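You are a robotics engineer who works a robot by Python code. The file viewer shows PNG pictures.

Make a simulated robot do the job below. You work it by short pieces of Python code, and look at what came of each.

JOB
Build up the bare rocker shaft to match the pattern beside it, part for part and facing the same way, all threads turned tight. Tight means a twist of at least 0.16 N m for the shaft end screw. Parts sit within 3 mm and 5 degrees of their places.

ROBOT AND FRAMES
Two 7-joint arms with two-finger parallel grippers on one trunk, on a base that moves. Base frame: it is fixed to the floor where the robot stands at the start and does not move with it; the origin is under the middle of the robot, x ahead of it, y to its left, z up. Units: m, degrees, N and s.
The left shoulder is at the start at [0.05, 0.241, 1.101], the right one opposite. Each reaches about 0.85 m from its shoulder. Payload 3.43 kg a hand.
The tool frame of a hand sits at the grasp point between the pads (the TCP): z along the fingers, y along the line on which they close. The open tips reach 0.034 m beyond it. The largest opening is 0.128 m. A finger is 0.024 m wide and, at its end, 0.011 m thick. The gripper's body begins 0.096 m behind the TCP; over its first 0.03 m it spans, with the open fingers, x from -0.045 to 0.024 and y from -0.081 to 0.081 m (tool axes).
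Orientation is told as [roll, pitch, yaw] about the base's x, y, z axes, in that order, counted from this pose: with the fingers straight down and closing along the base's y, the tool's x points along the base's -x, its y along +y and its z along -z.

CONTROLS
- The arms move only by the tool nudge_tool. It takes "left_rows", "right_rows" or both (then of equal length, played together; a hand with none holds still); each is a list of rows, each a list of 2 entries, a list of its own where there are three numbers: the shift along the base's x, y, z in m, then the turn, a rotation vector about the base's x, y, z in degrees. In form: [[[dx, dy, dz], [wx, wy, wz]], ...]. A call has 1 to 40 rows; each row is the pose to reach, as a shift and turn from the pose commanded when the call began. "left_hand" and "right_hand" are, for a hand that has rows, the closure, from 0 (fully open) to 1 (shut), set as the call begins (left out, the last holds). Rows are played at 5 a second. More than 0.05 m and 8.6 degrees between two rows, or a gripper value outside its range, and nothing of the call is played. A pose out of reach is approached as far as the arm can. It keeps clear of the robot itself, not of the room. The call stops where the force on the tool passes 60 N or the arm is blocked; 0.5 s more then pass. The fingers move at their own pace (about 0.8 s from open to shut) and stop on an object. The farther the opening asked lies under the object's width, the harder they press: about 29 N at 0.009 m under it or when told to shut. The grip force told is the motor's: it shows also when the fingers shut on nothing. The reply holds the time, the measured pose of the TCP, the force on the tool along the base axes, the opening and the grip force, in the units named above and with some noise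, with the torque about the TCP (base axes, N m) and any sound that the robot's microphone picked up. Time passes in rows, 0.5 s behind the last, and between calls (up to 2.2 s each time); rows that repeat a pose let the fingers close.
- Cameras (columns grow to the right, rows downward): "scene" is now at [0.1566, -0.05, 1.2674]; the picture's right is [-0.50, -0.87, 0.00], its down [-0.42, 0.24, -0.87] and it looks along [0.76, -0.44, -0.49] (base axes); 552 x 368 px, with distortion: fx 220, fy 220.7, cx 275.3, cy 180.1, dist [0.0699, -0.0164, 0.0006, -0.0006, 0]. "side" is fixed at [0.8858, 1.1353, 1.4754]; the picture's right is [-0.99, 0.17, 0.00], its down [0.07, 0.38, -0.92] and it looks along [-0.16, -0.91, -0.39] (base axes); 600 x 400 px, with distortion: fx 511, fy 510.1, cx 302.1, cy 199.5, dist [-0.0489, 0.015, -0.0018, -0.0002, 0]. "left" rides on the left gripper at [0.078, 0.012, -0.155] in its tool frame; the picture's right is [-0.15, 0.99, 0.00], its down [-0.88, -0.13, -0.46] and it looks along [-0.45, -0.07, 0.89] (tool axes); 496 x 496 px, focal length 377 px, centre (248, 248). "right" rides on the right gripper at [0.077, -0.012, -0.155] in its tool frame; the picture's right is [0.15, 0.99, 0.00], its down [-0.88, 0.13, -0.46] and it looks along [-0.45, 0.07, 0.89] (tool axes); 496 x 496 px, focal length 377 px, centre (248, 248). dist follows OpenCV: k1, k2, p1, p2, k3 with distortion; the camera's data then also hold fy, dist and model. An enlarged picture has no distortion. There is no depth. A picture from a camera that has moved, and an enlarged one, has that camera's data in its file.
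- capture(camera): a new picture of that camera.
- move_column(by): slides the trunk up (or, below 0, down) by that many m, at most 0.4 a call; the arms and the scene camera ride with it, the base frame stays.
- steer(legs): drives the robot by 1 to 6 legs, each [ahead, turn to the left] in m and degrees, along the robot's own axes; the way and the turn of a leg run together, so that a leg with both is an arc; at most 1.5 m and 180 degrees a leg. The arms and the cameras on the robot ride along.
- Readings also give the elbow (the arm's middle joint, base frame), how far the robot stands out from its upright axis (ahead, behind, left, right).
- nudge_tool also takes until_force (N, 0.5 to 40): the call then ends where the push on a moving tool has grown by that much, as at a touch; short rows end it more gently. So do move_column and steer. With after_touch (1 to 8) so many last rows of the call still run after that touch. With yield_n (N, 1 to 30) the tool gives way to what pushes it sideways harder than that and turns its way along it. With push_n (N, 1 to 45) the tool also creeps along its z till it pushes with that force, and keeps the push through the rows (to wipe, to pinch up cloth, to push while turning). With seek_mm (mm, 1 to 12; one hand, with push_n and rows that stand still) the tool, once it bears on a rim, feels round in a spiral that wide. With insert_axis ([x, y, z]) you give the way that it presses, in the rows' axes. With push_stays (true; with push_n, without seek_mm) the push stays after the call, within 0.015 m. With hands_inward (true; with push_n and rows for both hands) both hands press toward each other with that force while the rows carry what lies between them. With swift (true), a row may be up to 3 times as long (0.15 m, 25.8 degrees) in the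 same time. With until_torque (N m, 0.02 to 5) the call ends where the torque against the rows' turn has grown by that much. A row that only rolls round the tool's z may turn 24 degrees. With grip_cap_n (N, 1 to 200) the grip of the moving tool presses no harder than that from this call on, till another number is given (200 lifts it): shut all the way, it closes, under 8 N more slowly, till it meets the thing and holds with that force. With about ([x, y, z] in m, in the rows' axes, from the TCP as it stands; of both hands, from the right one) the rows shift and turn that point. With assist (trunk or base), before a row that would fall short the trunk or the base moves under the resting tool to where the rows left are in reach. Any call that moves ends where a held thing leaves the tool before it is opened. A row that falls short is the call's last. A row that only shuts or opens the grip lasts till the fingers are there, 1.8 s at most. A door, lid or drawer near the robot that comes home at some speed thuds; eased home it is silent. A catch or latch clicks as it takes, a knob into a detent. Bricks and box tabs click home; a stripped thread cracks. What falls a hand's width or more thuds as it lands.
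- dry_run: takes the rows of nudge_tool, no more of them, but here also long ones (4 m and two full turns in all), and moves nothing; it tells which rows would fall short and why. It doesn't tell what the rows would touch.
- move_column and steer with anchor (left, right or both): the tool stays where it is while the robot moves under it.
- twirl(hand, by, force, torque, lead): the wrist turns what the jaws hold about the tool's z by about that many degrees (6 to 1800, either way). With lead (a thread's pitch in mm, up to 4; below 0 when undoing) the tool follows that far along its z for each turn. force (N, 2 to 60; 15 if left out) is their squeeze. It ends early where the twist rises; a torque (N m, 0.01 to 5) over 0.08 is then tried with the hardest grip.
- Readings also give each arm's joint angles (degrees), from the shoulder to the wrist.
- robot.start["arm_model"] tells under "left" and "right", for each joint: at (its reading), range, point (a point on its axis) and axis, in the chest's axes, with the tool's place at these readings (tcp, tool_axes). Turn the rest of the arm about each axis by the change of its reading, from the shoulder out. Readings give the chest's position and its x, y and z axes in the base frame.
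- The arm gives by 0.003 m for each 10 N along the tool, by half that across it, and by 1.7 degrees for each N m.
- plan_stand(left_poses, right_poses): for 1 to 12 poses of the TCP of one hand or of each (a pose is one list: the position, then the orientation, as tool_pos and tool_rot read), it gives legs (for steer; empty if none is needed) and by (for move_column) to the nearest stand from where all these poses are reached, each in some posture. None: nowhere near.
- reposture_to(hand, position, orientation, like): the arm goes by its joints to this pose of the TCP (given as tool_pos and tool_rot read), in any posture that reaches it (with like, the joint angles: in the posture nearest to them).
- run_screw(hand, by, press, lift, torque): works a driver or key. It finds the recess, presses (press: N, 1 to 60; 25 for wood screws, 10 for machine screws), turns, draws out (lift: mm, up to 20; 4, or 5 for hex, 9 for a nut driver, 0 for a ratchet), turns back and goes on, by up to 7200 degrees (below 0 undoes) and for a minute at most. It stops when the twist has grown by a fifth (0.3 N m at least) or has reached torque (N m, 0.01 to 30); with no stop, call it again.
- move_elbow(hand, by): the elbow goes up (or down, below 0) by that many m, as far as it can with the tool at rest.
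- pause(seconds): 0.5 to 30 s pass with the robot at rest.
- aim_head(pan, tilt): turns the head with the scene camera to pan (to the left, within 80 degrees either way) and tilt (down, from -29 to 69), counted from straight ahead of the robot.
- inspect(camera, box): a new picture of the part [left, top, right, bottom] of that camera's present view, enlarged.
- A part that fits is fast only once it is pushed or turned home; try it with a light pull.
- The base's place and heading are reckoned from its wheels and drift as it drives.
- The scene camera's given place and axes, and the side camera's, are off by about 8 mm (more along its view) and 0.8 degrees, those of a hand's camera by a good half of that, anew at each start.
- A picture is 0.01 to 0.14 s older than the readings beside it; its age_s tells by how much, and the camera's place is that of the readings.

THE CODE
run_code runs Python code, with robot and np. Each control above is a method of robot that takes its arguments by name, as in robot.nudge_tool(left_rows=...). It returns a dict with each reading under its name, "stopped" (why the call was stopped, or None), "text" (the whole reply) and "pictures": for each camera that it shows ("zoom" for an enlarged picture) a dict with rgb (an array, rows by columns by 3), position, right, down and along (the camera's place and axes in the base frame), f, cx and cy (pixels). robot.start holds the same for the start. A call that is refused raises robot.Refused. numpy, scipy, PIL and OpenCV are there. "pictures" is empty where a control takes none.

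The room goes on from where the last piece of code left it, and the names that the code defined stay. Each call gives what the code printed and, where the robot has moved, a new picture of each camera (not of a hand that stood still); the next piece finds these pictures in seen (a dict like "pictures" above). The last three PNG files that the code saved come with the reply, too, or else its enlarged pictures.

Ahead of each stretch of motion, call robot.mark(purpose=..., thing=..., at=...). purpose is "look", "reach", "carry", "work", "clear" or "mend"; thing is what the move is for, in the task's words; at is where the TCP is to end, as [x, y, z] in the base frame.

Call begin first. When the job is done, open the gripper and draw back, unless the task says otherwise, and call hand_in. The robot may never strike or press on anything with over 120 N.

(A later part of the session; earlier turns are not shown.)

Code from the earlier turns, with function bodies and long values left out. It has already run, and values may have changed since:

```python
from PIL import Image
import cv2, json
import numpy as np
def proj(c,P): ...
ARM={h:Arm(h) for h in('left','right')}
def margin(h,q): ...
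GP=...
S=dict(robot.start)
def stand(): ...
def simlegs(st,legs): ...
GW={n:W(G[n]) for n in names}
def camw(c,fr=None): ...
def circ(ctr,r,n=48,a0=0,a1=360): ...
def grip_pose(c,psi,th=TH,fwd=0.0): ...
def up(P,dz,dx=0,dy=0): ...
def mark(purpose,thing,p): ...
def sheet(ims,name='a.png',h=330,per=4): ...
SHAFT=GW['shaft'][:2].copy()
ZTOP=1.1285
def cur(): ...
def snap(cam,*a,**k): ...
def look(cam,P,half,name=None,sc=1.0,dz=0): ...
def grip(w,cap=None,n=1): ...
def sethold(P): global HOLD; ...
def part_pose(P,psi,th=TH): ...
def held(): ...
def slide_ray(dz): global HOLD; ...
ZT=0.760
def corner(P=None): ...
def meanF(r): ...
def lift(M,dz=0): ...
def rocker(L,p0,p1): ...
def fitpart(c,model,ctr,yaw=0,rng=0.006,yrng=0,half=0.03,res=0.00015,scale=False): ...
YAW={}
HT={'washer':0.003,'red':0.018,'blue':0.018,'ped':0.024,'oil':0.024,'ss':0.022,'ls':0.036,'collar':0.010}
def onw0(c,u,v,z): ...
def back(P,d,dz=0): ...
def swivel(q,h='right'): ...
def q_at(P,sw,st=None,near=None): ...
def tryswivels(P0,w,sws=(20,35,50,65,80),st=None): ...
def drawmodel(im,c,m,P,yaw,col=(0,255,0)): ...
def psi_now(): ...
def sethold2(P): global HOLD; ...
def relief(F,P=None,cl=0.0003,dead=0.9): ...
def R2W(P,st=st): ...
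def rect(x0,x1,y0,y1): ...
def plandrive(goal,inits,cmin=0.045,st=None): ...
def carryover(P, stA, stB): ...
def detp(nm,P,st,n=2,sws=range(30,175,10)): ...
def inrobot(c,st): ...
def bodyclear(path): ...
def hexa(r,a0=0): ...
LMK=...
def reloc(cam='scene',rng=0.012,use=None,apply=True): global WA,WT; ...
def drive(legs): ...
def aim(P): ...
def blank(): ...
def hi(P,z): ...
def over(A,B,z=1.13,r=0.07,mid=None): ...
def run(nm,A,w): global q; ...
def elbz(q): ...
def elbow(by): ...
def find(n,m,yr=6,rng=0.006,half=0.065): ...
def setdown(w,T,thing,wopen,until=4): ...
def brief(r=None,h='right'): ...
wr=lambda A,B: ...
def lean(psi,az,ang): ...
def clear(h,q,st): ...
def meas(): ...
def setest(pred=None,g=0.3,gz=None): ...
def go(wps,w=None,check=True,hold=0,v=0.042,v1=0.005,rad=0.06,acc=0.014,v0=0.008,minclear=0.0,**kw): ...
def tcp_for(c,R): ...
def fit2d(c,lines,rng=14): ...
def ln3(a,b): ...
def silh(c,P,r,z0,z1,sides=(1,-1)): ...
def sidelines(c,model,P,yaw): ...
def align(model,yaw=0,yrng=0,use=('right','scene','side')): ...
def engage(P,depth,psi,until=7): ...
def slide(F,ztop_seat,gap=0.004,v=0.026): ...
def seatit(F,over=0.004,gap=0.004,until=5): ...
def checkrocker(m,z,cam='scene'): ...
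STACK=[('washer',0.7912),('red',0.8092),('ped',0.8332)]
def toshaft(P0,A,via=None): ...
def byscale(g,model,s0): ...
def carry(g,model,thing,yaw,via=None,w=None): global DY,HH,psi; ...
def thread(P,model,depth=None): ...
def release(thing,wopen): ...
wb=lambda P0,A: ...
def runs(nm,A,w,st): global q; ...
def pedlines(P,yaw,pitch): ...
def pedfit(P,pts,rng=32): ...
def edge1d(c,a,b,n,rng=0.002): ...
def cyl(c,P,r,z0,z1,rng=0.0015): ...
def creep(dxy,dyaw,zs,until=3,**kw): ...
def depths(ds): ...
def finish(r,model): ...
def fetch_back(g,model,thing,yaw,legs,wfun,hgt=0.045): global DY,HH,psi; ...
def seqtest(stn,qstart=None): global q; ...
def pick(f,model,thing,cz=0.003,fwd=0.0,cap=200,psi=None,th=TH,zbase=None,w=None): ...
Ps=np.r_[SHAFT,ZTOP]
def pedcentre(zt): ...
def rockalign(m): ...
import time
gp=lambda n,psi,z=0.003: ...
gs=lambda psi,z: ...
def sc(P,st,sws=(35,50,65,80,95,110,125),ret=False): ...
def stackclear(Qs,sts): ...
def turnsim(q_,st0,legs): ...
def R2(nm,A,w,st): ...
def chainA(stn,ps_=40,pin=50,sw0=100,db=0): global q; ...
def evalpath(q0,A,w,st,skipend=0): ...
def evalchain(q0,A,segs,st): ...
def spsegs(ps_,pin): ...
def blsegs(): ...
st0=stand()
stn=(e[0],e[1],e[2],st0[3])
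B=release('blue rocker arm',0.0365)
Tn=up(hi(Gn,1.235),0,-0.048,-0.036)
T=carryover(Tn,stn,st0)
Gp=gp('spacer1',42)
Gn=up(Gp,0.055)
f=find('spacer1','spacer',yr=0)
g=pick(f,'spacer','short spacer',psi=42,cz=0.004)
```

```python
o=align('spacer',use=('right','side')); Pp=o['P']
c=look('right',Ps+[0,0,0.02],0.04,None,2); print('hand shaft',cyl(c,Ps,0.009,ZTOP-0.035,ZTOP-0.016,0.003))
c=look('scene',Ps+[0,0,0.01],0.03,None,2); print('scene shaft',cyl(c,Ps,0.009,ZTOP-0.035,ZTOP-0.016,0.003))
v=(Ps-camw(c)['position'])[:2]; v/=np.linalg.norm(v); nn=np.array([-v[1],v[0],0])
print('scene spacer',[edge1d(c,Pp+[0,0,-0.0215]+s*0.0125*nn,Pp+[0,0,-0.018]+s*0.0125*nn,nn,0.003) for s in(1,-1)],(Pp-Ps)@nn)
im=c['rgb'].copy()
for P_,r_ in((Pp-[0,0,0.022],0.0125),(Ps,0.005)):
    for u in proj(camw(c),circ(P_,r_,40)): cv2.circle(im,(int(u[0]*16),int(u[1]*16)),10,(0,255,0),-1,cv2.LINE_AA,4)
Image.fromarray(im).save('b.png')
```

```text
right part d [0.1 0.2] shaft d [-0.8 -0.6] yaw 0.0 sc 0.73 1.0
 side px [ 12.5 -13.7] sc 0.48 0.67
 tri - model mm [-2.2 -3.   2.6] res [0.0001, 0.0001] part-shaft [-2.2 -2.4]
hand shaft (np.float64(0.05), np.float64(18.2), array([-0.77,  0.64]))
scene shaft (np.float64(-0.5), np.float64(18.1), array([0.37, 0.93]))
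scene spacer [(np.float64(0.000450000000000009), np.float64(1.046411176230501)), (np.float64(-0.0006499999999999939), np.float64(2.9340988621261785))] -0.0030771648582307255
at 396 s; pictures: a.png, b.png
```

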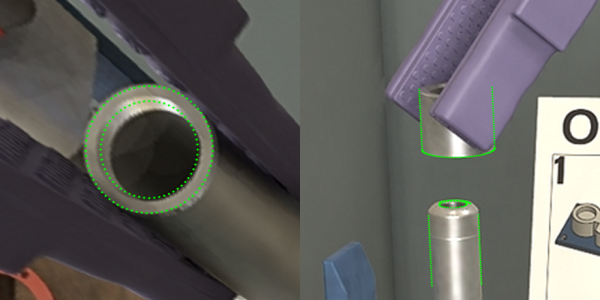

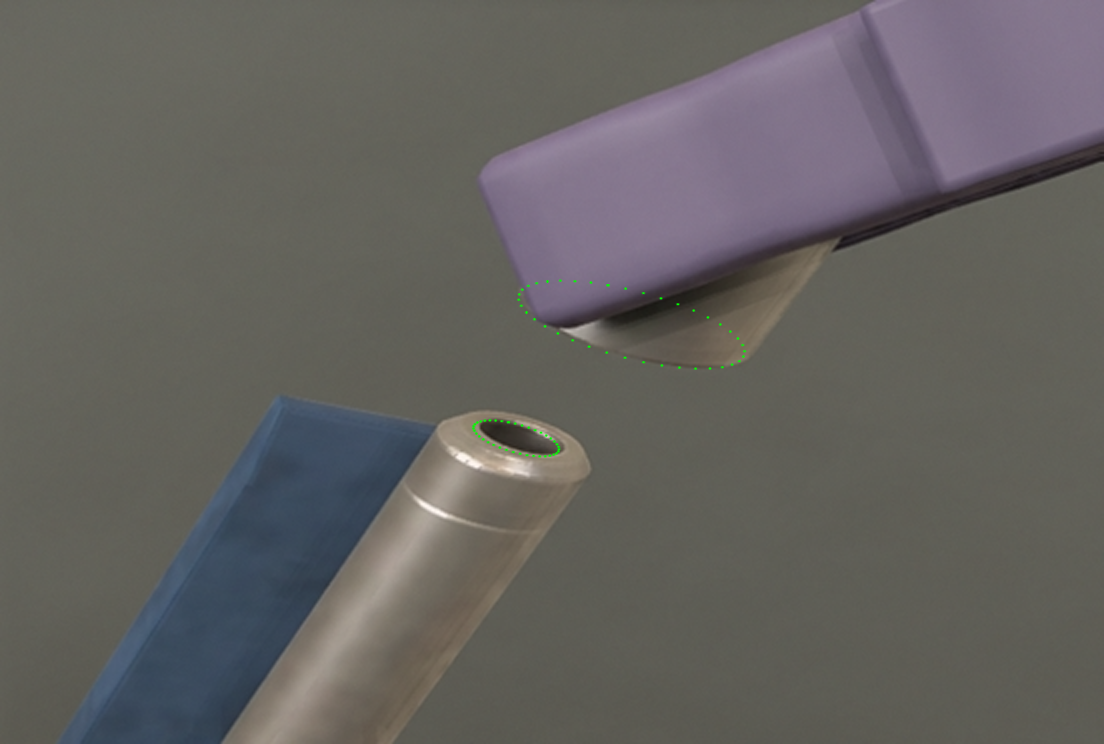

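```python
r=thread(o['P'],'spacer'); print(STACK[-1], corner())
```

```text
sim n 9 err 0.0 qend [ 138.  102. -104.  117.   92.  -84.    7.] margin 26 {}
 t 398.8 F [-0.7  0.6 -0.4] M [-0.   -0.02  0.  ] w 0.0246 29.3 q [ 142  102 -107  117   92  -85    7] Z 1.1909
  off mm [-0.1 -0.1  0.2] deg [ 0.1  0.  -0. ]
  meanF [-0.1 -0.  -0.4] part [0.8542 0.0799 1.1307]
sim n 7 err 0.0 qend [ 137.  110. -114.  121.   85.  -75.    4.] margin 23 {'shaft': 0.049}
 t 400.8 F [-0.1  0.5 -1.1] M [ 0.01  0.01 -0.01] w 0.0246 28.7 q [ 134  109 -112  121   86  -74    4] Z 1.1909
  off mm [ 0.2 -0.2 -0.5] deg [ 0.1  0.  -0. ]
  meanF [-0.1  0.4 -0.3] part [0.8544 0.0798 1.0547]
stopped: stopped in row 4 (right hand): the force on the tool changed by as much as was asked; the commanded pose now l []
 t 402.2 F [0.6 1.3 0.6] M [0.01 0.02 0.  ] w 0.0246 28.8 q [ 134  110 -112  122   86  -74    4] Z 1.1908
  off mm [-0.2 -0.1  5.7] deg [ 0.1 -0.1  0. ]
  part [0.8541 0.0797 1.0529]
  expected 1.0512
('spacer', 1.0512) [0.8547 0.0809 1.0327]
at 402 s; pictures: scene, right, side
```

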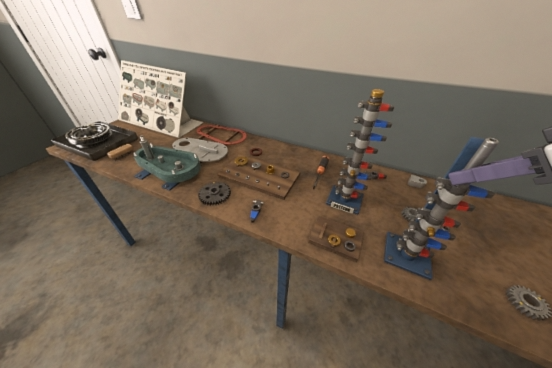

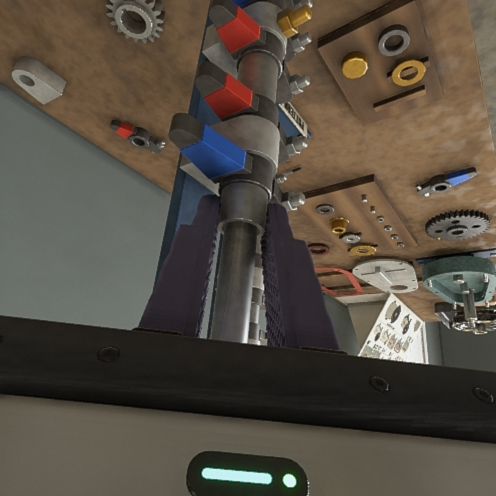

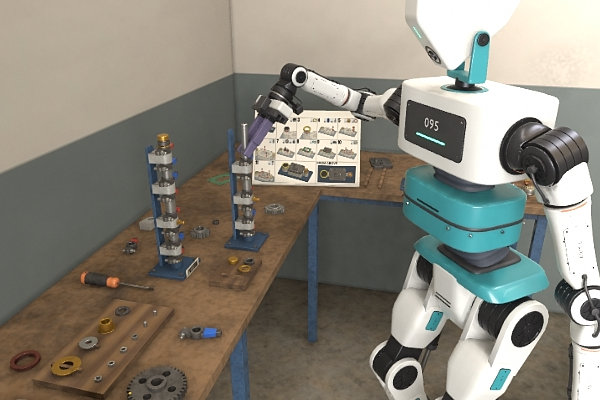

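```python
c=look('scene',GW['blue1'],0.06,None,2); fs=fitpart(c,'blue',GW['blue1'],YAW['blue1'],0.006,6); print(fs['p'],fs['d'],fs['yaw'],fs['score'])
stn=stand(); B_=cur(); print(swivel(S['right_joint angles']))
Gp2=grip_pose((*fs['p'][:2],ZT+0.003),fs['yaw']); Gn2=up(Gp2,0.055)
for sw in(None,50):
    q=np.array(S['right_joint angles'],float) if sw is None else q_at(B_,sw)
    Wb=[back(B_,0.075,0.03)+(0.04,),grip_pose((0.765,0.14,1.07),50)+(0.08,),grip_pose((0.82,0.45,0.98),40)+(0.08,),hi(Gn2,0.9)+(0.04,),Gn2]
    Qs=runs('to blue',B_,Wb+[Gp2],stn); print([stackclear([a],stn) for a in Qs[:12]],[round(margin('right',a)) for a in Qs],swivel(q))
    A=gs(90,1.15); R2('up',Gp2,[up(Gp2,0.2)+(0.1,),up(A,0.035,-0.02,0.12)+(0.06,),up(A,0.016)+(0.012,),A],stn)
    R2('in',A,[gs(90,1.055)],stn)
sheet([fs['im'],c['rgb']])
```

```text
[0.8177 0.5405 0.7768] [ 0.2488 -0.0654] 14.692943933758823 0.7677486103427668
67.71429683065065
to blue sim n 21 err 0.0 qend [  79.   -4. -121.   49.   56.  -58.  100.] margin 6 {'bench': 0.098, 'shaft': 0.061, 'self': 0.044}
[-0.012, -0.002, 0.015, 0.024, 0.029, 0.042, 0.069, 0.077, 0.098, 0.12, 0.141, 0.138] [21, 19, 14, 10, 7, 6, 7, 10, 15, 20, 26, 30, 30, 30, 30, 30, 24, 23, 21, 20, 19] 114.36834118464932
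up sim n 21 err 0.0 qend [131.  89. -99.  85. 121. -96. -46.] margin 18 {'pattern': 0.091, 'self': 0.046}
     sw 66 stack 0.034 elbow z 1.206
in sim n 5 err 0.0 qend [ 124.   96. -106.   92.  120.  -84.  -53.] margin 21 {'shaft': 0.067}
     sw 75 stack 0.003 elbow z 1.178
to blue sim n 21 err 0.0 qend [  85.   -8. -136.   49.   68.  -52.  104.] margin 0 {'bench': 0.098, 'shaft': 0.061, 'self': 0.04}
[-0.012, -0.002, 0.015, 0.024, 0.029, 0.042, 0.069, 0.077, 0.098, 0.12, 0.146, 0.175] [4, 5, 4, 3, 2, 1, 0, 0, 2, 6, 9, 11, 13, 15, 15, 16, 15, 13, 12, 11, 11] 130.80128936809217
up sim n 21 err 0.0 qend [ 149.   88. -118.   85.  121.  -96.  -46.] margin 12 {'pattern': 0.091, 'self': 0.042}
     sw 66 stack 0.034 elbow z 1.209
in sim n 5 err 0.0 qend [ 144.   97. -124.   92.  117.  -86.  -51.] margin 21 {'shaft': 0.067}
     sw 71 stack 0.003 elbow z 1.166
at 402 s; pictures: a.png
```

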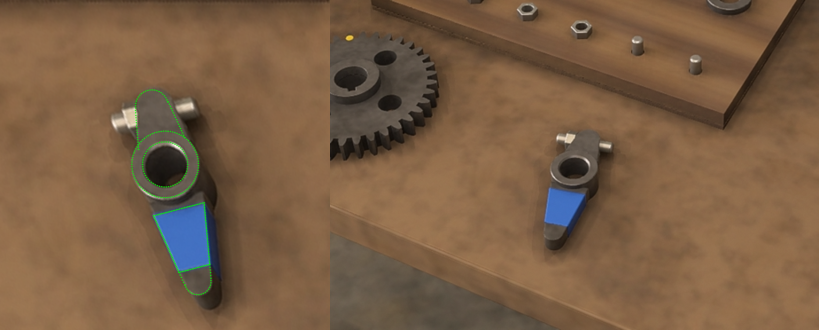

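```python
q=np.array(S['right_joint angles'],float)
Wb=[back(B_,0.045,0.045)+(0.03,),grip_pose((0.815,0.05,1.17),52)+(0.05,),grip_pose((0.82,0.25,1.16),50)+(0.08,),grip_pose((0.82,0.48,0.98),32)+(0.08,),hi(Gn2,0.9)+(0.04,),Gn2]
Qs=runs('to blue',B_,Wb+[Gp2],stn); print([stackclear([a],stn) for a in Qs[:16]],[round(margin('right',a)) for a in Qs],swivel(q))
A=gs(90,1.15); R2('up',Gp2,[up(Gp2,0.2)+(0.1,),up(A,0.035,-0.02,0.12)+(0.06,),up(A,0.016)+(0.012,),A],stn)
R2('in',A,[gs(90,1.055)],stn)
```

```text
to blue sim n 24 err 0.0 qend [  79.   -3. -120.   49.   55.  -59.  100.] margin 20 {'bench': 0.098, 'shaft': 0.062, 'self': 0.044}
[-0.007, 0.012, 0.024, 0.029, 0.038, 0.039, 0.058, 0.089, 0.118, 0.127, 0.134, 0.149, 0.162, 0.152, 0.138, 0.129] [22, 21, 22, 21, 21, 25, 26, 26, 26, 27, 28, 29, 32, 35, 35, 34, 33, 32, 29, 24, 23, 21, 20, 20] 113.00876012763341
up sim n 21 err 0.0 qend [129.  89. -97.  85. 121. -96. -46.] margin 18 {'pattern': 0.091, 'self': 0.047}
     sw 65 stack 0.034 elbow z 1.206
in sim n 5 err 0.0 qend [ 123.   96. -105.   92.  120.  -84.  -53.] margin 21 {'shaft': 0.067}
     sw 75 stack 0.003 elbow z 1.179
at 402 s; pictures: none, as the robot has not moved
```

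```python
GW['blue1']=fs['p']; YAW['blue1']=fs['yaw']
B_=release('short spacer',0.035)
mark('reach','blue rocker arm',Gp2[0])
Wb=[back(B_,0.045,0.045)+(0.03,),grip_pose((0.815,0.05,1.17),52)+(0.05,),grip_pose((0.82,0.25,1.16),50)+(0.08,),grip_pose((0.82,0.48,0.98),32)+(0.08,),hi(Gn2,0.9)+(0.04,),Gn2]
go(Wb,minclear=0.03)
checkrocker('blue',1.0292)
f=find('blue1','blue')
```

```text
t 402.9 F [-1.3  0.1 -0.4] M [-0.01  0.02  0.03] w 0.0346 0.1 q [ 134  109 -112  121   86  -74    4] Z 1.1909
sim n 23 err 0.0 qend [  86.    0. -118.   58.   57.  -64.   99.] margin 20 {'shaft': 0.061, 'self': 0.053}
 t 407.9 F [-0.2  0.   0.4] M [0. 0. 0.] w 0.0346 0.1 q [  85    1 -117   58   57  -64   99] Z 1.1894
  off mm [ 0.6 -0.3 -0.4] deg [-0.1  0.1 -0.1]
  stack blue 1.029 d [-2.2  1.6] yaw 92.6 0.11
blue1 [0.8181 0.5426 0.7768] d [0.4 2.1] yaw 14.6 score 0.71
at 408 s; pictures: scene, right, side, a.png
```

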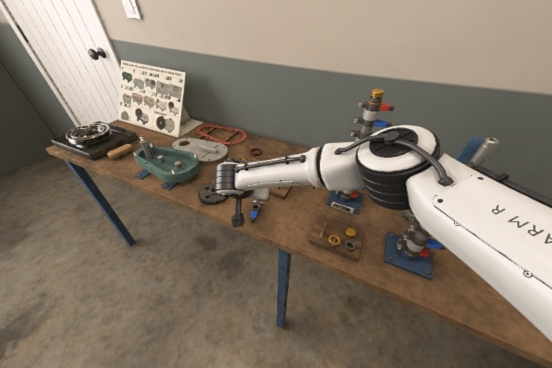

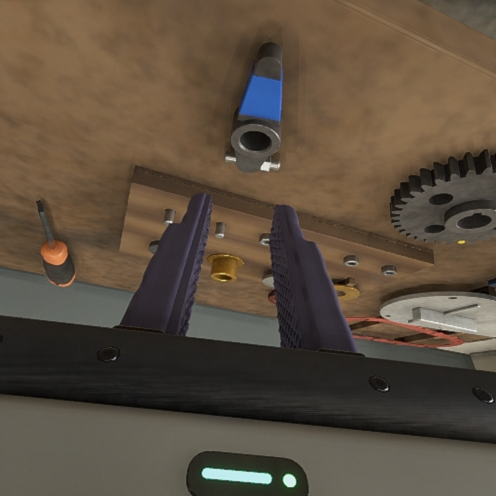

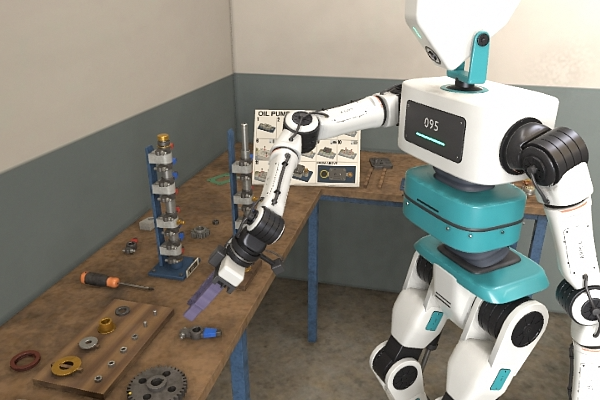

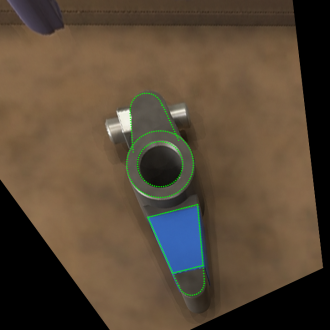

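```python
GW['blue1']=np.r_[f['p'][:2],0.7780]; f=find('blue1','blue')
g=pick(f,'blue','blue rocker arm',w=0.046)
assert g and 0.028<S['right_grip_width']<0.031
carry(g,'blue','blue rocker arm',90,w=lambda P0,A:[up(P0,0.2)+(0.1,),up(A,0.035,-0.02,0.12)+(0.06,),up(A,0.016)+(0.012,),A])
o,cs=rockalign('blue')
```

```text
blue1 [0.8168 0.5422 0.778 ] d [-1.3 -0.5] yaw 14.7 score 0.77
sim n 7 err 0.0 qend [  79.   -3. -119.   49.   54.  -59.  100.] margin 20 {'bench': 0.098, 'self': 0.044}
 t 409.9 F [-0.1  0.1  1. ] M [-0.02 -0.03 -0.02] w 0.0455 0.0 q [  78   -3 -118   49   53  -60  100] Z 1.1894
  off mm [-0.2 -0.2 -0.2] deg [ 0. -0. -0.]
 t 410.9 F [ 0.5 -0.3  0.6] M [ 0.02 -0.    0.01] w 0.0295 29.0 q [  78   -3 -118   49   52  -60  100] Z 1.1894
held at [ 0.9 -0.2 15.2] yaw 14.6 psi 14.6 score 0.73
sim n 21 err 0.0 qend [126.  89. -94.  85. 120. -96. -46.] margin 18 {'pattern': 0.092, 'self': 0.047}
 t 415.5 F [-0.6  0.8 -2. ] M [-0.06  0.02  0.  ] w 0.0295 29.0 q [121  89 -89  85 120 -96 -46] Z 1.1898
  off mm [ 0.3 -0.  -0.8] deg [-0.1 -0.   0. ]
  right part d [ 0.4 -0.6] shaft d [3.8 2.7] yaw 89.1 sc 0.87 0.49
  scene part d [-1.8 -0.6] shaft d [ 0.5 -0.7] yaw 90.0 sc 0.34 0.89
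 side px [-4.3  7.3] sc 0.47 0.65
 tri - model mm [ 0.6 -0.3 -1. ] res [0.0008, 0.0008, 0.001] part-shaft [ 0.9 -0.4]
[(np.float64(-0.47), np.float64(17.75), array([-1.  , -0.05])), (np.float64(-0.5), np.float64(17.7), array([-1.  , -0.05]))]
model [ 0.2 -0.  33.2] hand [ 0.6 -0.6 33.2] scene [-1.6 -0.7 33.2]
at 416 s; pictures: scene, right, side, a.png
```

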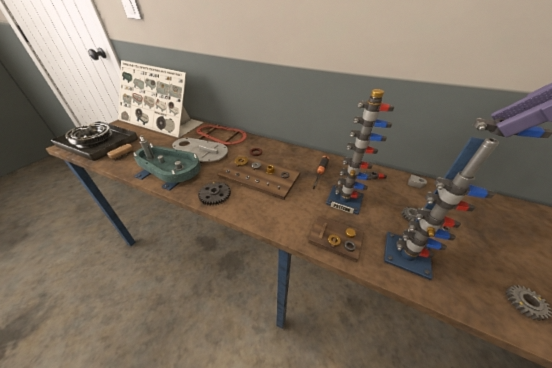

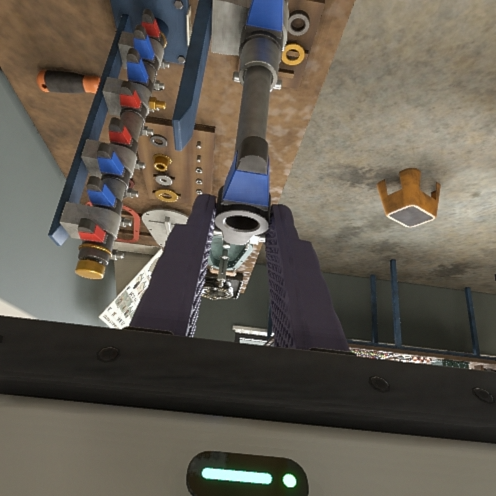

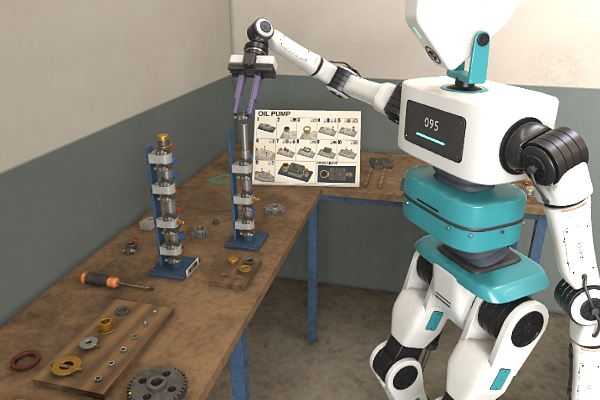

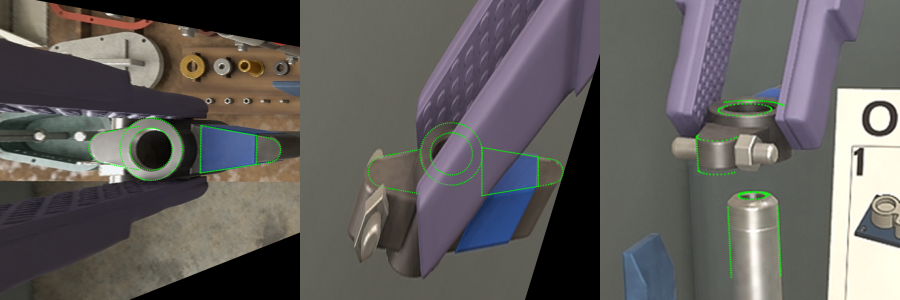

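```python
P=np.r_[SHAFT+[-0.0003,-0.0005],held()[2]-0.0008]
psi=psi_now()+0.4
r=thread(P,'blue'); print(STACK[-1])
g_=checkrocker('blue',STACK[-1][1]) if r else None
```

```text
sim n 7 err 0.0 qend [118.  92. -92.  88. 121. -92. -49.] margin 19 {}
 t 417.5 F [ 0.1 -0.4 -1.7] M [ 0.03 -0.01  0.05] w 0.0295 28.7 q [117  92 -91  88 121 -92 -49] Z 1.1898
  off mm [-0.2  0.4  0.2] deg [-0.  -0.   0.1]
  meanF [ 0.3  0.2 -2.1] part [0.8541 0.0804 1.1267]
sim n 6 err 0.0 qend [113.  95. -96.  91. 121. -84. -54.] margin 24 {'shaft': 0.07}
 t 419.3 F [ 0.2 -1.3 -2.3] M [-0.02 -0.03  0.01] w 0.0295 29.3 q [112  95 -94  91 121 -84 -54] Z 1.1898
  off mm [0.3 0.9 0.4] deg [-0.1 -0.   0.1]
  meanF [-0.5 -0.9 -1.8] part [0.8544 0.0812 1.0736]
stopped: stopped in row 5 (right hand): the force on the tool changed by as much as was asked; the commanded pose now l []
 t 421.0 F [0.3 0.  0.3] M [ 0.04  0.04 -0.02] w 0.0295 28.9 q [111  96 -95  92 121 -83 -54] Z 1.1898
  off mm [-0.2  0.   4.5] deg [ 0.1 -0.   0. ]
  part [0.8541 0.081  1.0697]
  expected 1.0692
('blue', 1.0692)
  stack blue 1.069 d [-1.1  0. ] yaw 91.4 0.4
at 421 s; pictures: scene, right, side, 1313_zoom.png
```

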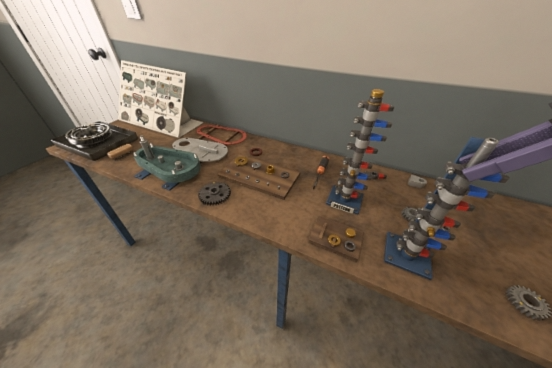

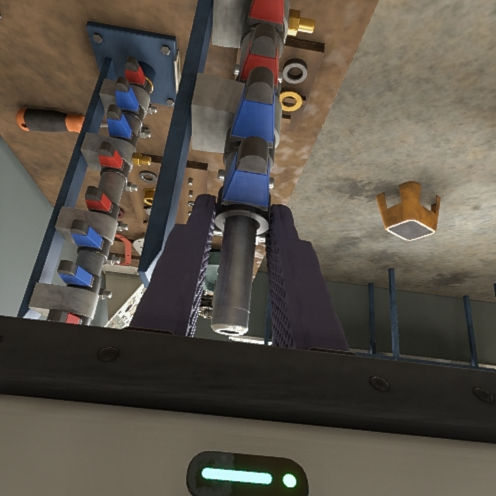

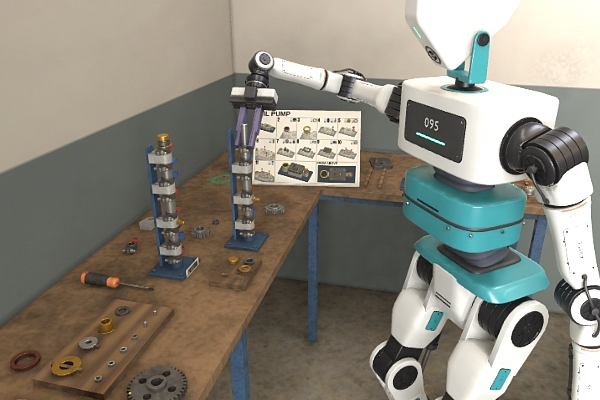

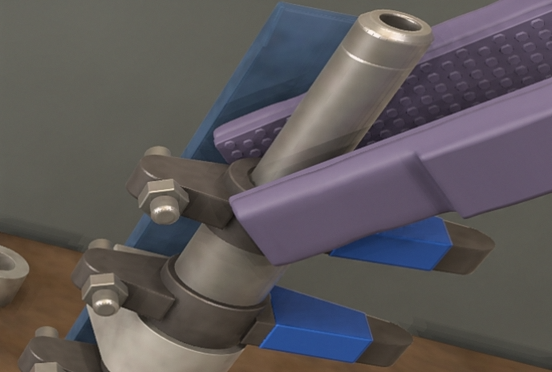

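```python
p,R=cur()
c=look('side',p+R@[0,0,-0.12],0.13,None,2); im=c['rgb'].copy(); cw=camw(c)
def dl(a,b,col):
    u=proj(cw,np.array([p+R@a,p+R@b])); cv2.line(im,tuple((u[0]*16).astype(int)),tuple((u[1]*16).astype(int)),col,1,cv2.LINE_AA,4)
for yy,col in((0.081,(255,0,0)),(0.065,(0,255,0))):
    for s in(1,-1):
        for x_ in(-0.045,0.024): dl((x_,s*yy,-0.096),(x_,s*yy,-0.16),col)
        for z_ in(-0.096,-0.16): dl((-0.045,s*yy,z_),(0.024,s*yy,z_),col)
c2=look('scene',GW['pedA'],0.12,None,2); im2=c2['rgb'].copy()
for X,col in((1.272,(0,255,0)),):
    for u in proj(camw(c2),ln3((X,-0.1,ZT),(X,0.2,ZT))): cv2.circle(im2,(int(u[0]*16),int(u[1]*16)),20,col,-1,cv2.LINE_AA,4)
fs=fitpart(c2,'ped',GW['pedA'],YAW['pedA'],0.006,6); print(fs['p'],fs['yaw'],fs['score'])
Image.fromarray(im).save('a.png'); Image.fromarray(im2).save('b.png')
```

```text
[1.2041 0.0448 0.7836] 85.54571695505311 0.6645606079487262
at 421 s; pictures: a.png, b.png
```

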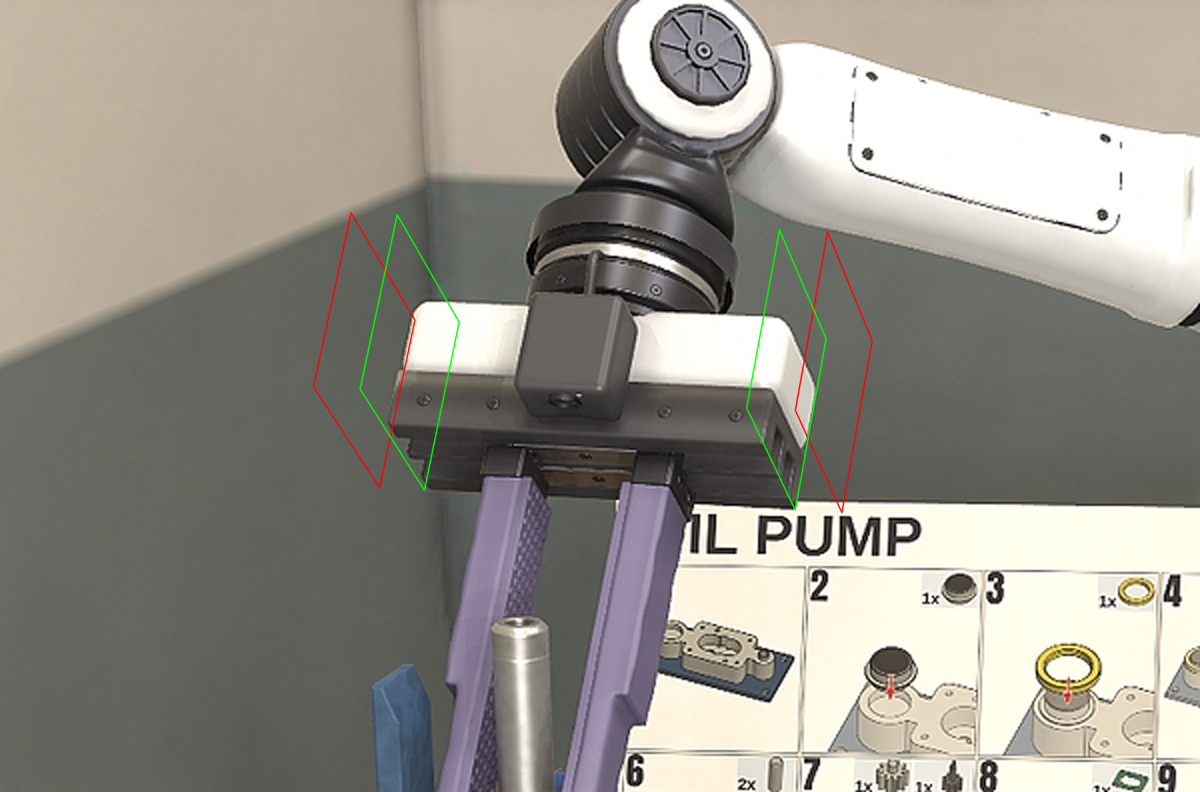

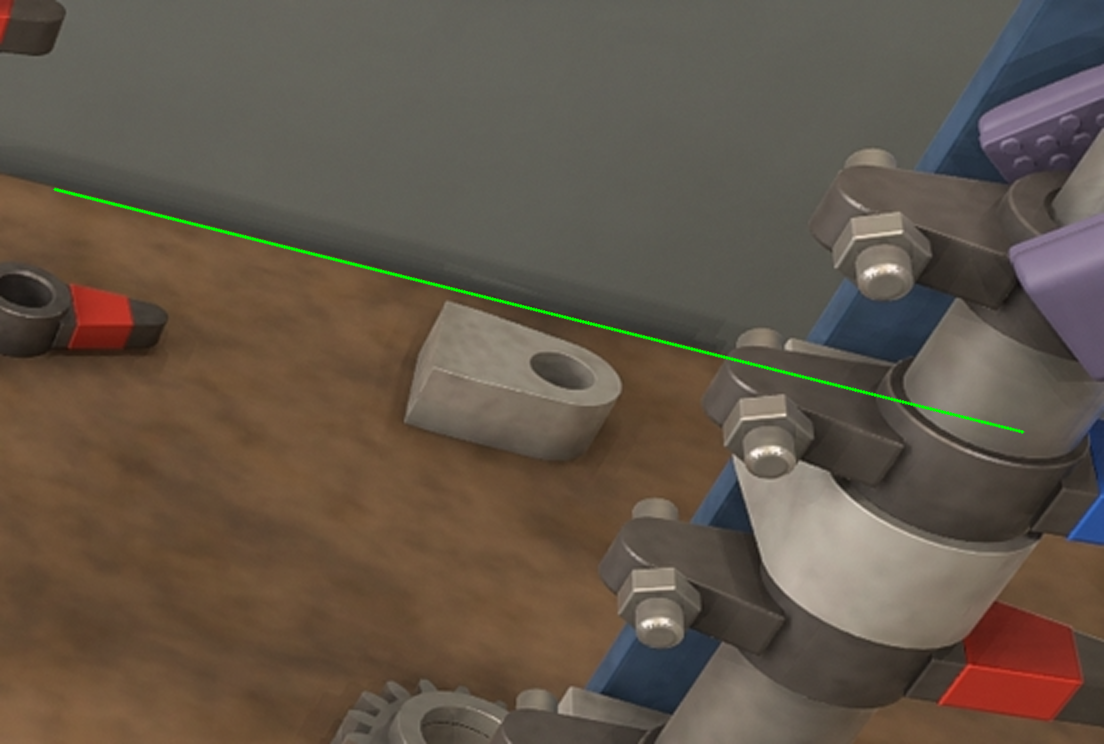

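```python
def pdsegs(th=40):
    Gp=grip_pose((*GW['pedA'][:2],ZT+0.003),77,th); Gn=up(Gp,0.055); A=grip_pose((*SHAFT,1.14),-6,th)
    return grip_pose((1.10,-0.04,1.0),70,th),[[hi(Gn,0.92)+(0.04,),Gn,Gp],[up(Gp,0.06)+(0.04,),grip_pose((1.05,-0.03,1.10),50,th)+(0.1,),up(A,0.04,0.02,-0.04)+(0.04,),up(A,0.016)+(0.012,),A],[grip_pose((*SHAFT,1.072),-6,th)]]
def rdsegs(ps_=88):
    Gp=gp('redA',ps_); Gn=up(Gp,0.055); A=gs(ps_-13.6,1.15)
    return grip_pose((1.12,0.05,1.0),80),[[hi(Gn,0.92)+(0.04,),Gn,Gp],[up(Gp,0.06)+(0.04,),grip_pose((1.09,0.06,1.10),80)+(0.1,),up(A,0.04,0.04,-0.02)+(0.04,),up(A,0.016)+(0.012,),A],[gs(ps_-13.6,1.096)]]
def bestchain(T0,segs,st,sws,near):
    b=(-99,)
    for sw in sws:
        q0=q_at(T0,sw,st,near)
        if q0 is None: continue
        m,qe,why=evalchain(q0,T0,segs,st)
        if m>b[0]: b=(round(m),sw,why)
    return b
t0=time.time()
for Z in(1.191,1.13):
 for x in(0.38,0.42,0.46):
  for y in(-0.1,-0.04,0.02):
    for h in(28,36,44,52,60):
        st=(x,y,h,Z); bc=bodyclear(np.array([st[:3]]))
        if bc<0.035: continue
        b=bestchain(*pdsegs(),st,(80,100,120),[100,50,-100,70,90,-50,0]); b2=bestchain(*rdsegs(),st,(80,100,120),[100,50,-100,70,90,-50,0])
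        if b[0]>4 or b2[0]>4: print(st,round(bc,3),'ped',b,'red',b2)
print(time.time()-t0)
```

```text
(0.38, -0.04, 52, 1.191) 0.104 ped (5, 120, 'margin@1') red (-99,)
(0.42, -0.1, 52, 1.191) 0.064 ped (5, 80, 'margin@0') red (-99,)
(0.46, -0.04, 44, 1.191) 0.035 ped (5, 80, 'margin@1') red (-99,)
(0.38, -0.04, 60, 1.13) 0.098 ped (1, 80, 'margin@1') red (9, 100, 'margin@2')
(0.38, 0.02, 52, 1.13) 0.104 ped (1, 80, 'margin@2') red (7, 80, 'J4@0')
(0.38, 0.02, 60, 1.13) 0.098 ped (0, 80, 'margin@0') red (6, 80, 'margin@1')
(0.42, -0.1, 52, 1.13) 0.064 ped (0, 80, 'margin@1') red (5, 80, 'J4@0')
(0.42, -0.1, 60, 1.13) 0.058 ped (0, 80, 'margin@1') red (6, 80, 'margin@2')
(0.42, 0.02, 44, 1.13) 0.075 ped (0, 80, 'margin@1') red (7, 80, 'margin@2')
(0.46, -0.1, 44, 1.13) 0.035 ped (0, 80, 'margin@1') red (12, 80, 'margin@2')
(0.46, -0.04, 36, 1.13) 0.051 ped (0, 80, 'margin@1') red (10, 80, 'J4@0')
(0.46, -0.04, 44, 1.13) 0.035 ped (0, 80, 'margin@1') red (5, 80, 'margin@2')
(0.46, 0.02, 36, 1.13) 0.051 ped (0, 80, 'margin@1') red (6, 80, 'margin@2')
19.480571508407593
at 421 s; pictures: none, as the robot has not moved
```

```python
def full(F,leg,name,sw,verbose=False):
    global q
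    N=tuple(simlegs(F,[leg])[-1])+(F[3],)
    if name=='ped': Gp=gp('pedA',77); pin=-6; zi=1.072; T0=grip_pose((1.10,0.0,1.17),60)
    else: Gp=gp('redA',88); pin=74.4; zi=1.096; T0=grip_pose((1.10,0.10,1.19),70)
    Gn=up(Gp,0.055); A=gs(pin,1.18); AC=carryover(A,N,F)
    segs=[[hi(Gn,0.95)+(0.06,),Gn,Gp],[up(Gp,0.06)+(0.03,),up(Gp,0.34,-0.06,0.0)+(0.1,),AC]]
    q0=q_at(T0,sw,F,[110,50,-100,70,90,-50,0])
    if q0 is None: return -99,'',N
    m,qe,why=evalchain(q0,T0,segs,F)
    if m<0: return m,why,N
    m2,qe,why2=evalchain(qe,A,[[gs(pin,zi)]],N)
    if verbose:
        q=q0; B_=R2('down',T0,segs[0],F); R2('up',B_,segs[1],F); turnsim(q,F,[leg]); R2('in',A,[gs(pin,zi)],N)
    return (m,why,N) if m<m2 else (m2,why2+'ins',N)
t0=time.time()
for F in[(x,y,h,Z) for Z in(1.191,) for x,h in((0.42,48),(0.44,42),(0.46,35),(0.48,28)) for y in(-0.02,0.04,0.10,0.16)]:
    res=[]
    for name in('ped','red'):
        b=(-99,)
        for leg in([-0.14,0],[-0.2,0],[-0.14,-16],[-0.2,-16]):
            if bodyclear(simlegs(F,[leg]))<0.04: continue
            for sw in(90,110):
                m,why,N=full(F,leg,name,sw)
                if m>b[0]: b=(round(m),leg,sw,why)
        res.append(b)
    print(F,round(bodyclear(np.array([F[:3]])),3),res)
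print(time.time()-t0)
```

```text
(0.42, -0.02, 48, 1.191) 0.069 [(-99,), (-7, [-0.14, -16], 90, 'J4@0')]
(0.42, 0.04, 48, 1.191) 0.069 [(0, [-0.14, 0], 90, 'margin@1'), (-99,)]
(0.42, 0.1, 48, 1.191) 0.069 [(0, [-0.14, 0], 90, 'margin@0ins'), (-99,)]
(0.42, 0.16, 48, 1.191) 0.069 [(3, [-0.2, 0], 90, 'margin@0'), (-1, [-0.2, 0], 90, 'pattern@1')]
(0.44, -0.02, 42, 1.191) 0.059 [(-99,), (-99,)]
(0.44, 0.04, 42, 1.191) 0.059 [(-99,), (0, [-0.2, 0], 90, 'margin@0ins')]
(0.44, 0.1, 42, 1.191) 0.059 [(0, [-0.14, 0], 90, 'margin@1'), (-99,)]
(0.44, 0.16, 42, 1.191) 0.059 [(0, [-0.14, 0], 90, 'margin@0ins'), (-99,)]
(0.46, -0.02, 35, 1.191) 0.053 [(6, [-0.14, 0], 90, 'margin@1'), (-99,)]
(0.46, 0.04, 35, 1.191) 0.053 [(-99,), (9, [-0.2, 0], 90, 'pattern@1')]
(0.46, 0.1, 35, 1.191) 0.053 [(-99,), (3, [-0.2, 0], 90, 'margin@0ins')]
(0.46, 0.16, 35, 1.191) 0.053 [(0, [-0.2, -16], 90, 'margin@1'), (-99,)]
(0.48, -0.02, 28, 1.191) 0.051 [(22, [-0.14, 0], 90, 'wall@0'), (-99,)]
(0.48, 0.04, 28, 1.191) 0.051 [(8, [-0.14, 0], 90, 'margin@1'), (5, [-0.2, 0], 110, 'J4@0')]
(0.48, 0.1, 28, 1.191) 0.051 [(-99,), (16, [-0.2, 0], 90, 'pattern@1')]
(0.48, 0.16, 28, 1.191) 0.051 [(-99,), (8, [-0.2, 0], 90, 'margin@0')]
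12.897794723510742
at 421 s; pictures: none, as the robot has not moved
```

```python
print(ARM['right'].lim.T)
def showq(Qs,step=2): 
    for a in Qs[::step]+[Qs[-1]]: print('     ',a.round(0).astype(int),round(swivel(a)))
F=(0.45,0.04,38,1.191); leg=[-0.19,0]; N=tuple(simlegs(F,[leg])[-1])+(F[3],)
for name in('ped','red'):
    if name=='ped': Gp=gp('pedA',77); pin=-6; zi=1.072
    else: Gp=gp('redA',88); pin=74.4; zi=1.096
    Gn=up(Gp,0.055); A=gs(pin,1.18); AC=carryover(A,N,F)
    detp(name+' grip',Gp,F,3); detp(name+' high',A,N,3); detp(name+' seat',gs(pin,zi),N,2)
    q=q_at(Gp,100,F,[80,50,-100,50,90,-50,-50])
    Qs=runs('up',Gp,[up(Gp,0.06)+(0.03,),up(Gp,0.34,-0.06,0.0)+(0.1,),AC],F); showq(Qs)
```

```text
[[ -66.  -23. -147.    2. -164. -115. -172.]
 [ 170.  147.  147.  144.  164.  115.  172.]]
ped grip sc 3 sw 120 [  74   58 -112   49  157  -41  -84] wall 0.006
ped grip sc 3 sw 110 [ 66  59 -96  49 144 -43 -79] wall 0.006
ped grip sc 3 sw 100 [ 58  59 -80  49 132 -46 -74] wall 0.006
ped high sc 24 sw 130 [ 142   23 -121   95   98  -91  102] self 0.089
ped high sc 17 sw 140 [ 149   18 -130   95  104  -84  101] self 0.085
ped high sc 16 sw 120 [ 135   26 -111   95   91  -99  103] self 0.093
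ped seat sc 23 sw 120 [ 126   27 -116  105   83  -92  115] shaft 0.081
ped seat sc 21 sw 130 [ 134   23 -126  105   89  -84  116] shaft 0.081
up sim n 22 err 0.0 qend [ 117.   28.  -88.   95.   76. -115.  101.] margin 0 {'wall': 0.006, 'pattern': 0.021}
      [ 60  60 -81  52 131 -46 -72] 100
      [ 68  67 -83  63 125 -49 -62] 97
      [ 77  74 -84  74 118 -54 -50] 92
      [ 86  77 -81  80 113 -63 -41] 85
      [ 95  78 -78  87 107 -71 -26] 78
      [102  76 -77 100  94 -73   4] 76
      [105  71 -78 109  82 -79  32] 78
      [109  61 -79 112  74 -90  57] 81
      [ 112   48  -81  109   71 -102   77] 87
      [ 114   36  -83  102   72 -112   92] 92
      [ 116   30  -86   97   74 -115   99] 96
      [ 117   28  -88   95   76 -115  101] 98
red grip sc 8 sw 30 [ 53  25 -16  29  67 -67 -75] wall 0.016
red grip sc 8 sw 40 [ 54  27 -27  29  76 -65 -74] wall 0.016
red grip sc 8 sw 50 [ 56  29 -37  29  86 -63 -73] wall 0.016
red high sc 41 sw 90 [ 129   60 -102  103  109  -68    8] pattern 0.153
red high sc 39 sw 80 [114  60 -82 103 102 -76  10] pattern 0.153
red high sc 32 sw 70 [ 99  58 -63 103  96 -83  12] pattern 0.153
red seat sc 33 sw 70 [ 80  61 -55 111  87 -77  12] shaft 0.098
red seat sc 33 sw 80 [ 97  65 -76 111  92 -69  12] shaft 0.098
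up sim n 15 err 0.0 qend [ 131.   60. -103.  103.  109.  -67.    8.] margin 28 {'wall': 0.016, 'pattern': 0.008}
      [ 70  37 -93  33 136 -50 -76] 100
      [ 79  44 -98  48 132 -50 -65] 101
      [  90   51 -101   62  127  -52  -53] 100
      [ 100   54 -102   69  123  -57  -44] 97
      [ 109   55 -102   74  121  -63  -35] 93
      [ 120   58 -103   88  116  -65  -16] 91
      [ 127   60 -104   99  111  -66    1] 91
      [ 131   60 -103  103  109  -67    8] 91
      [ 131   60 -103  103  109  -67    8] 91
at 421 s; pictures: none, as the robot has not moved
```

```python
def full(F,leg,name,sw,verbose=False,hz=1.19):
    global q
    N=tuple(simlegs(F,[leg])[-1])+(F[3],)
    if name=='ped': Gp=gp('pedA',77); pin=-6; zi=1.072; T0=grip_pose((1.10,0.0,1.19),60)
    else: Gp=gp('redA',88); pin=74.4; zi=1.096; T0=grip_pose((1.10,0.10,1.19),70)
    Gn=up(Gp,0.055); A=gs(pin,hz); AC=carryover(A,N,F)
    segs=[[hi(Gn,0.95)+(0.06,),Gn,Gp],[up(Gp,0.06)+(0.03,),up(Gp,0.36,-0.05,-0.02)+(0.08,),AC]]
    q0=q_at(T0,sw,F,[110,50,-100,70,90,-50,0])
    if q0 is None: return -99,'',N
    if verbose:
        q=q0; B_=R2('down',T0,segs[0],F); R2('up',B_,segs[1],F); turnsim(q,F,[leg]); R2('in',A,[gs(pin,zi)],N)
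    m,qe,why=evalchain(q0,T0,segs,F)
    if m<0: return m,why,N
    m2,qe,why2=evalchain(qe,A,[[gs(pin,zi)]],N)
    return (m,why,N) if m<m2 else (m2,why2+'ins',N)
for F in[(x,y,h,1.191) for x,h in((0.49,25),(0.505,20),(0.525,14)) for y in(0.02,0.07,0.12,0.17)]:
    res=[]
    for name in('ped','red'):
        b=(-99,)
        for leg in([-0.16,0],[-0.21,0]):
            for sw in(75,90,105,120):
                m,why,N=full(F,leg,name,sw)
                if m>b[0]: b=(round(m),leg,sw,why)
        res.append(b)
    print(F,round(bodyclear(np.array([F[:3]])),3),res)
```

```text
(0.49, 0.02, 25, 1.191) 0.05 [(20, [-0.16, 0], 90, 'margin@0ins'), (-99,)]
(0.49, 0.07, 25, 1.191) 0.05 [(17, [-0.21, 0], 75, 'margin@1'), (16, [-0.16, 0], 75, 'J4@0')]
(0.49, 0.12, 25, 1.191) 0.05 [(17, [-0.16, 0], 75, 'margin@0'), (27, [-0.21, 0], 75, 'J4@0')]
(0.49, 0.17, 25, 1.191) 0.05 [(0, [-0.16, 0], 75, 'margin@0'), (28, [-0.21, 0], 75, 'pattern@1')]
(0.505, 0.02, 20, 1.191) 0.05 [(22, [-0.16, 0], 90, 'wall@0'), (-99,)]
(0.505, 0.07, 20, 1.191) 0.05 [(17, [-0.16, 0], 90, 'margin@1'), (6, [-0.21, 0], 120, 'J4@0')]
(0.505, 0.12, 20, 1.191) 0.05 [(19, [-0.21, 0], 75, 'margin@1'), (23, [-0.16, 0], 75, 'J4@0')]
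(0.505, 0.17, 20, 1.191) 0.05 [(17, [-0.21, 0], 75, 'margin@0'), (28, [-0.21, 0], 75, 'wall@0')]
(0.525, 0.02, 14, 1.191) 0.05 [(22, [-0.16, 0], 90, 'wall@0'), (-99,)]
(0.525, 0.07, 14, 1.191) 0.05 [(22, [-0.16, 0], 90, 'wall@0'), (-99,)]
(0.525, 0.12, 14, 1.191) 0.043 [(17, [-0.21, 0], 75, 'margin@1'), (18, [-0.16, 0], 75, 'J4@0')]
(0.525, 0.17, 14, 1.191) 0.03 [(21, [-0.21, 0], 75, 'margin@1'), (26, [-0.21, 0], 90, 'J4@0')]
at 421 s; pictures: none, as the robot has not moved
```

```python
GOAL=np.array([0.497,0.125,21.]); st0=stand()
for ini in([[0,-85],[0.28,69]],[[0.1,-70],[0.18,54]],[[0,-60],[0.2,20],[0.08,24]]): L=plandrive(GOAL,[ini])
legs=plandrive(GOAL,[[[0.05,-70],[0.22,54]]])
B=cur(); q=np.array(S['right_joint angles'],float); print(swivel(q))
T=grip_pose((0.87,0.0,1.16),85)
R2('lift',B,[back(B,0.05,0.035)+(0.03,),T],st0)
Fs=turnsim(q,st0,legs); Tn=carryover(T,st0,Fs); print(Tn[0])
Gp=gp('pedA',77); Gn=up(Gp,0.055)
B_=R2('down',Tn,[up(Gn,0.12,-0.03,-0.03)+(0.06,),Gn,Gp],Fs)
leg=[-0.2,0]; N=tuple(simlegs(Fs,[leg])[-1])+(Fs[3],); A=gs(-6,1.19); AC=carryover(A,N,Fs)
R2('up',B_,[up(Gp,0.06)+(0.03,),up(Gp,0.36,-0.05,-0.02)+(0.08,),AC],Fs); turnsim(q,Fs,[leg]); R2('in',A,[gs(-6,1.072)],N)
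```

```text
legs [[0.078, -88.9], [0.212, 72.3]] end [ 0.497   0.1252 21.0263] clear 0.055
legs [[0.078, -88.9], [0.212, 72.3]] end [ 0.497   0.1252 21.0263] clear 0.055
legs [[0.0, -50.2], [0.187, -11.3], [0.086, 44.8]] end [ 0.4968  0.1247 20.9263] clear 0.055
legs [[0.078, -88.9], [0.212, 72.3]] end [ 0.497   0.1252 21.0263] clear 0.055
76.86179864409544
lift sim n 7 err 0.0 qend [ 120.   92.  -82.   75.  116. -105.  -50.] margin 10 {'shaft': 0.079}
     sw 57 stack 0.008 elbow z 1.198
  drive body 0.055 stack 0.066 {} end [ 0.497  0.125 21.026  1.19 ]
[ 1.0473 -0.2454  1.1938]
down sim n 16 err 0.0 qend [ 69.  45. -97.  45. 140. -49. -82.] margin 12 {'bench': 0.086, 'wall': 0.006}
     sw 105 stack 0.145 elbow z 1.105
up sim n 22 err 0.0 qend [ 139.   27. -109.  103.   93.  -91.   94.] margin 24 {'wall': 0.006, 'pattern': 0.058, 'self': 0.098}
     sw 121 stack 0.131 elbow z 1.4
  drive body 0.055 stack 0.062 {'pattern': 0.058, 'self': 0.098} end [ 0.31   0.053 21.026  1.19 ]
in sim n 6 err 0.0 qend [ 130.   28. -116.  114.   82.  -83.  109.] margin 25 {'shaft': 0.081, 'self': 0.097}
     sw 122 stack 0.003 elbow z 1.365
at 421 s; pictures: none, as the robot has not moved
```

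```python
print(GP)
B=release('blue rocker arm',0.0365)
T=grip_pose((0.858,0.0,1.16),78)
go([back(B,0.05,0.035)+(0.03,),T],v1=0.012,minclear=0.03)
checkrocker('blue',1.0692); checkrocker('blue',1.0292)
mark('reach','pedestal',Gp[0])
drive([[0.078,-90],[0.212,73.2]])
print(np.round(stand(),3))
```

```text
[[-0.033 -0.069 -0.108  0.012]
 [-0.033 -0.069 -0.15   0.012]
 [-0.033 -0.035 -0.108  0.012]
 [-0.033 -0.035 -0.15   0.012]
 [-0.033  0.    -0.108  0.012]
 [-0.033  0.    -0.15   0.012]
 [-0.033  0.035 -0.108  0.012]
 [-0.033  0.035 -0.15   0.012]
 [-0.033  0.069 -0.108  0.012]
 [-0.033  0.069 -0.15   0.012]
 [ 0.014 -0.069 -0.108  0.012]
 [ 0.014 -0.069 -0.15   0.012]
 [ 0.014 -0.035 -0.108  0.012]
 [ 0.014 -0.035 -0.15   0.012]
 [ 0.014  0.    -0.108  0.012]
 [ 0.014  0.    -0.15   0.012]
 [ 0.014  0.035 -0.108  0.012]
 [ 0.014  0.035 -0.15   0.012]
 [ 0.014  0.069 -0.108  0.012]
 [ 0.014  0.069 -0.15   0.012]
 [ 0.     0.    -0.17   0.046]
 [ 0.     0.    -0.2    0.046]]
 t 421.7 F [ 1.4 -0.   0.2] M [0.01 0.01 0.02] w 0.0364 0.1 q [111  96 -95  92 121 -83 -54] Z 1.1898
sim n 6 err 0.0 qend [ 120.   96.  -80.   84.  114. -102.  -41.] margin 13 {'shaft': 0.079}
 t 423.3 F [ 0.5  0.2 -0.1] M [-0.03 -0.01  0.03] w 0.0364 0.1 q [ 118   97  -77   84  114 -102  -41] Z 1.1898
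  off mm [ 0.1 -0.3  0.4] deg [ 0.  -0.1 -0. ]
  stack blue 1.069 d [0.8 0.2] yaw 88.8 0.66
  stack blue 1.029 d [0.5 0.5] yaw 90.0 0.72
 t 430.7 F [ 0.7 -0.   0.1] M [-0.   -0.02  0.01] w 0.0364 0.0 q [ 117   96  -77   84  114 -102  -41] Z 1.1902
 stand [ 0.496  0.139 25.426  1.19 ]
[ 0.496  0.139 25.426  1.19 ]
at 431 s; pictures: scene, right, left, side, 1325_zoom.png, 1327_zoom.png
```

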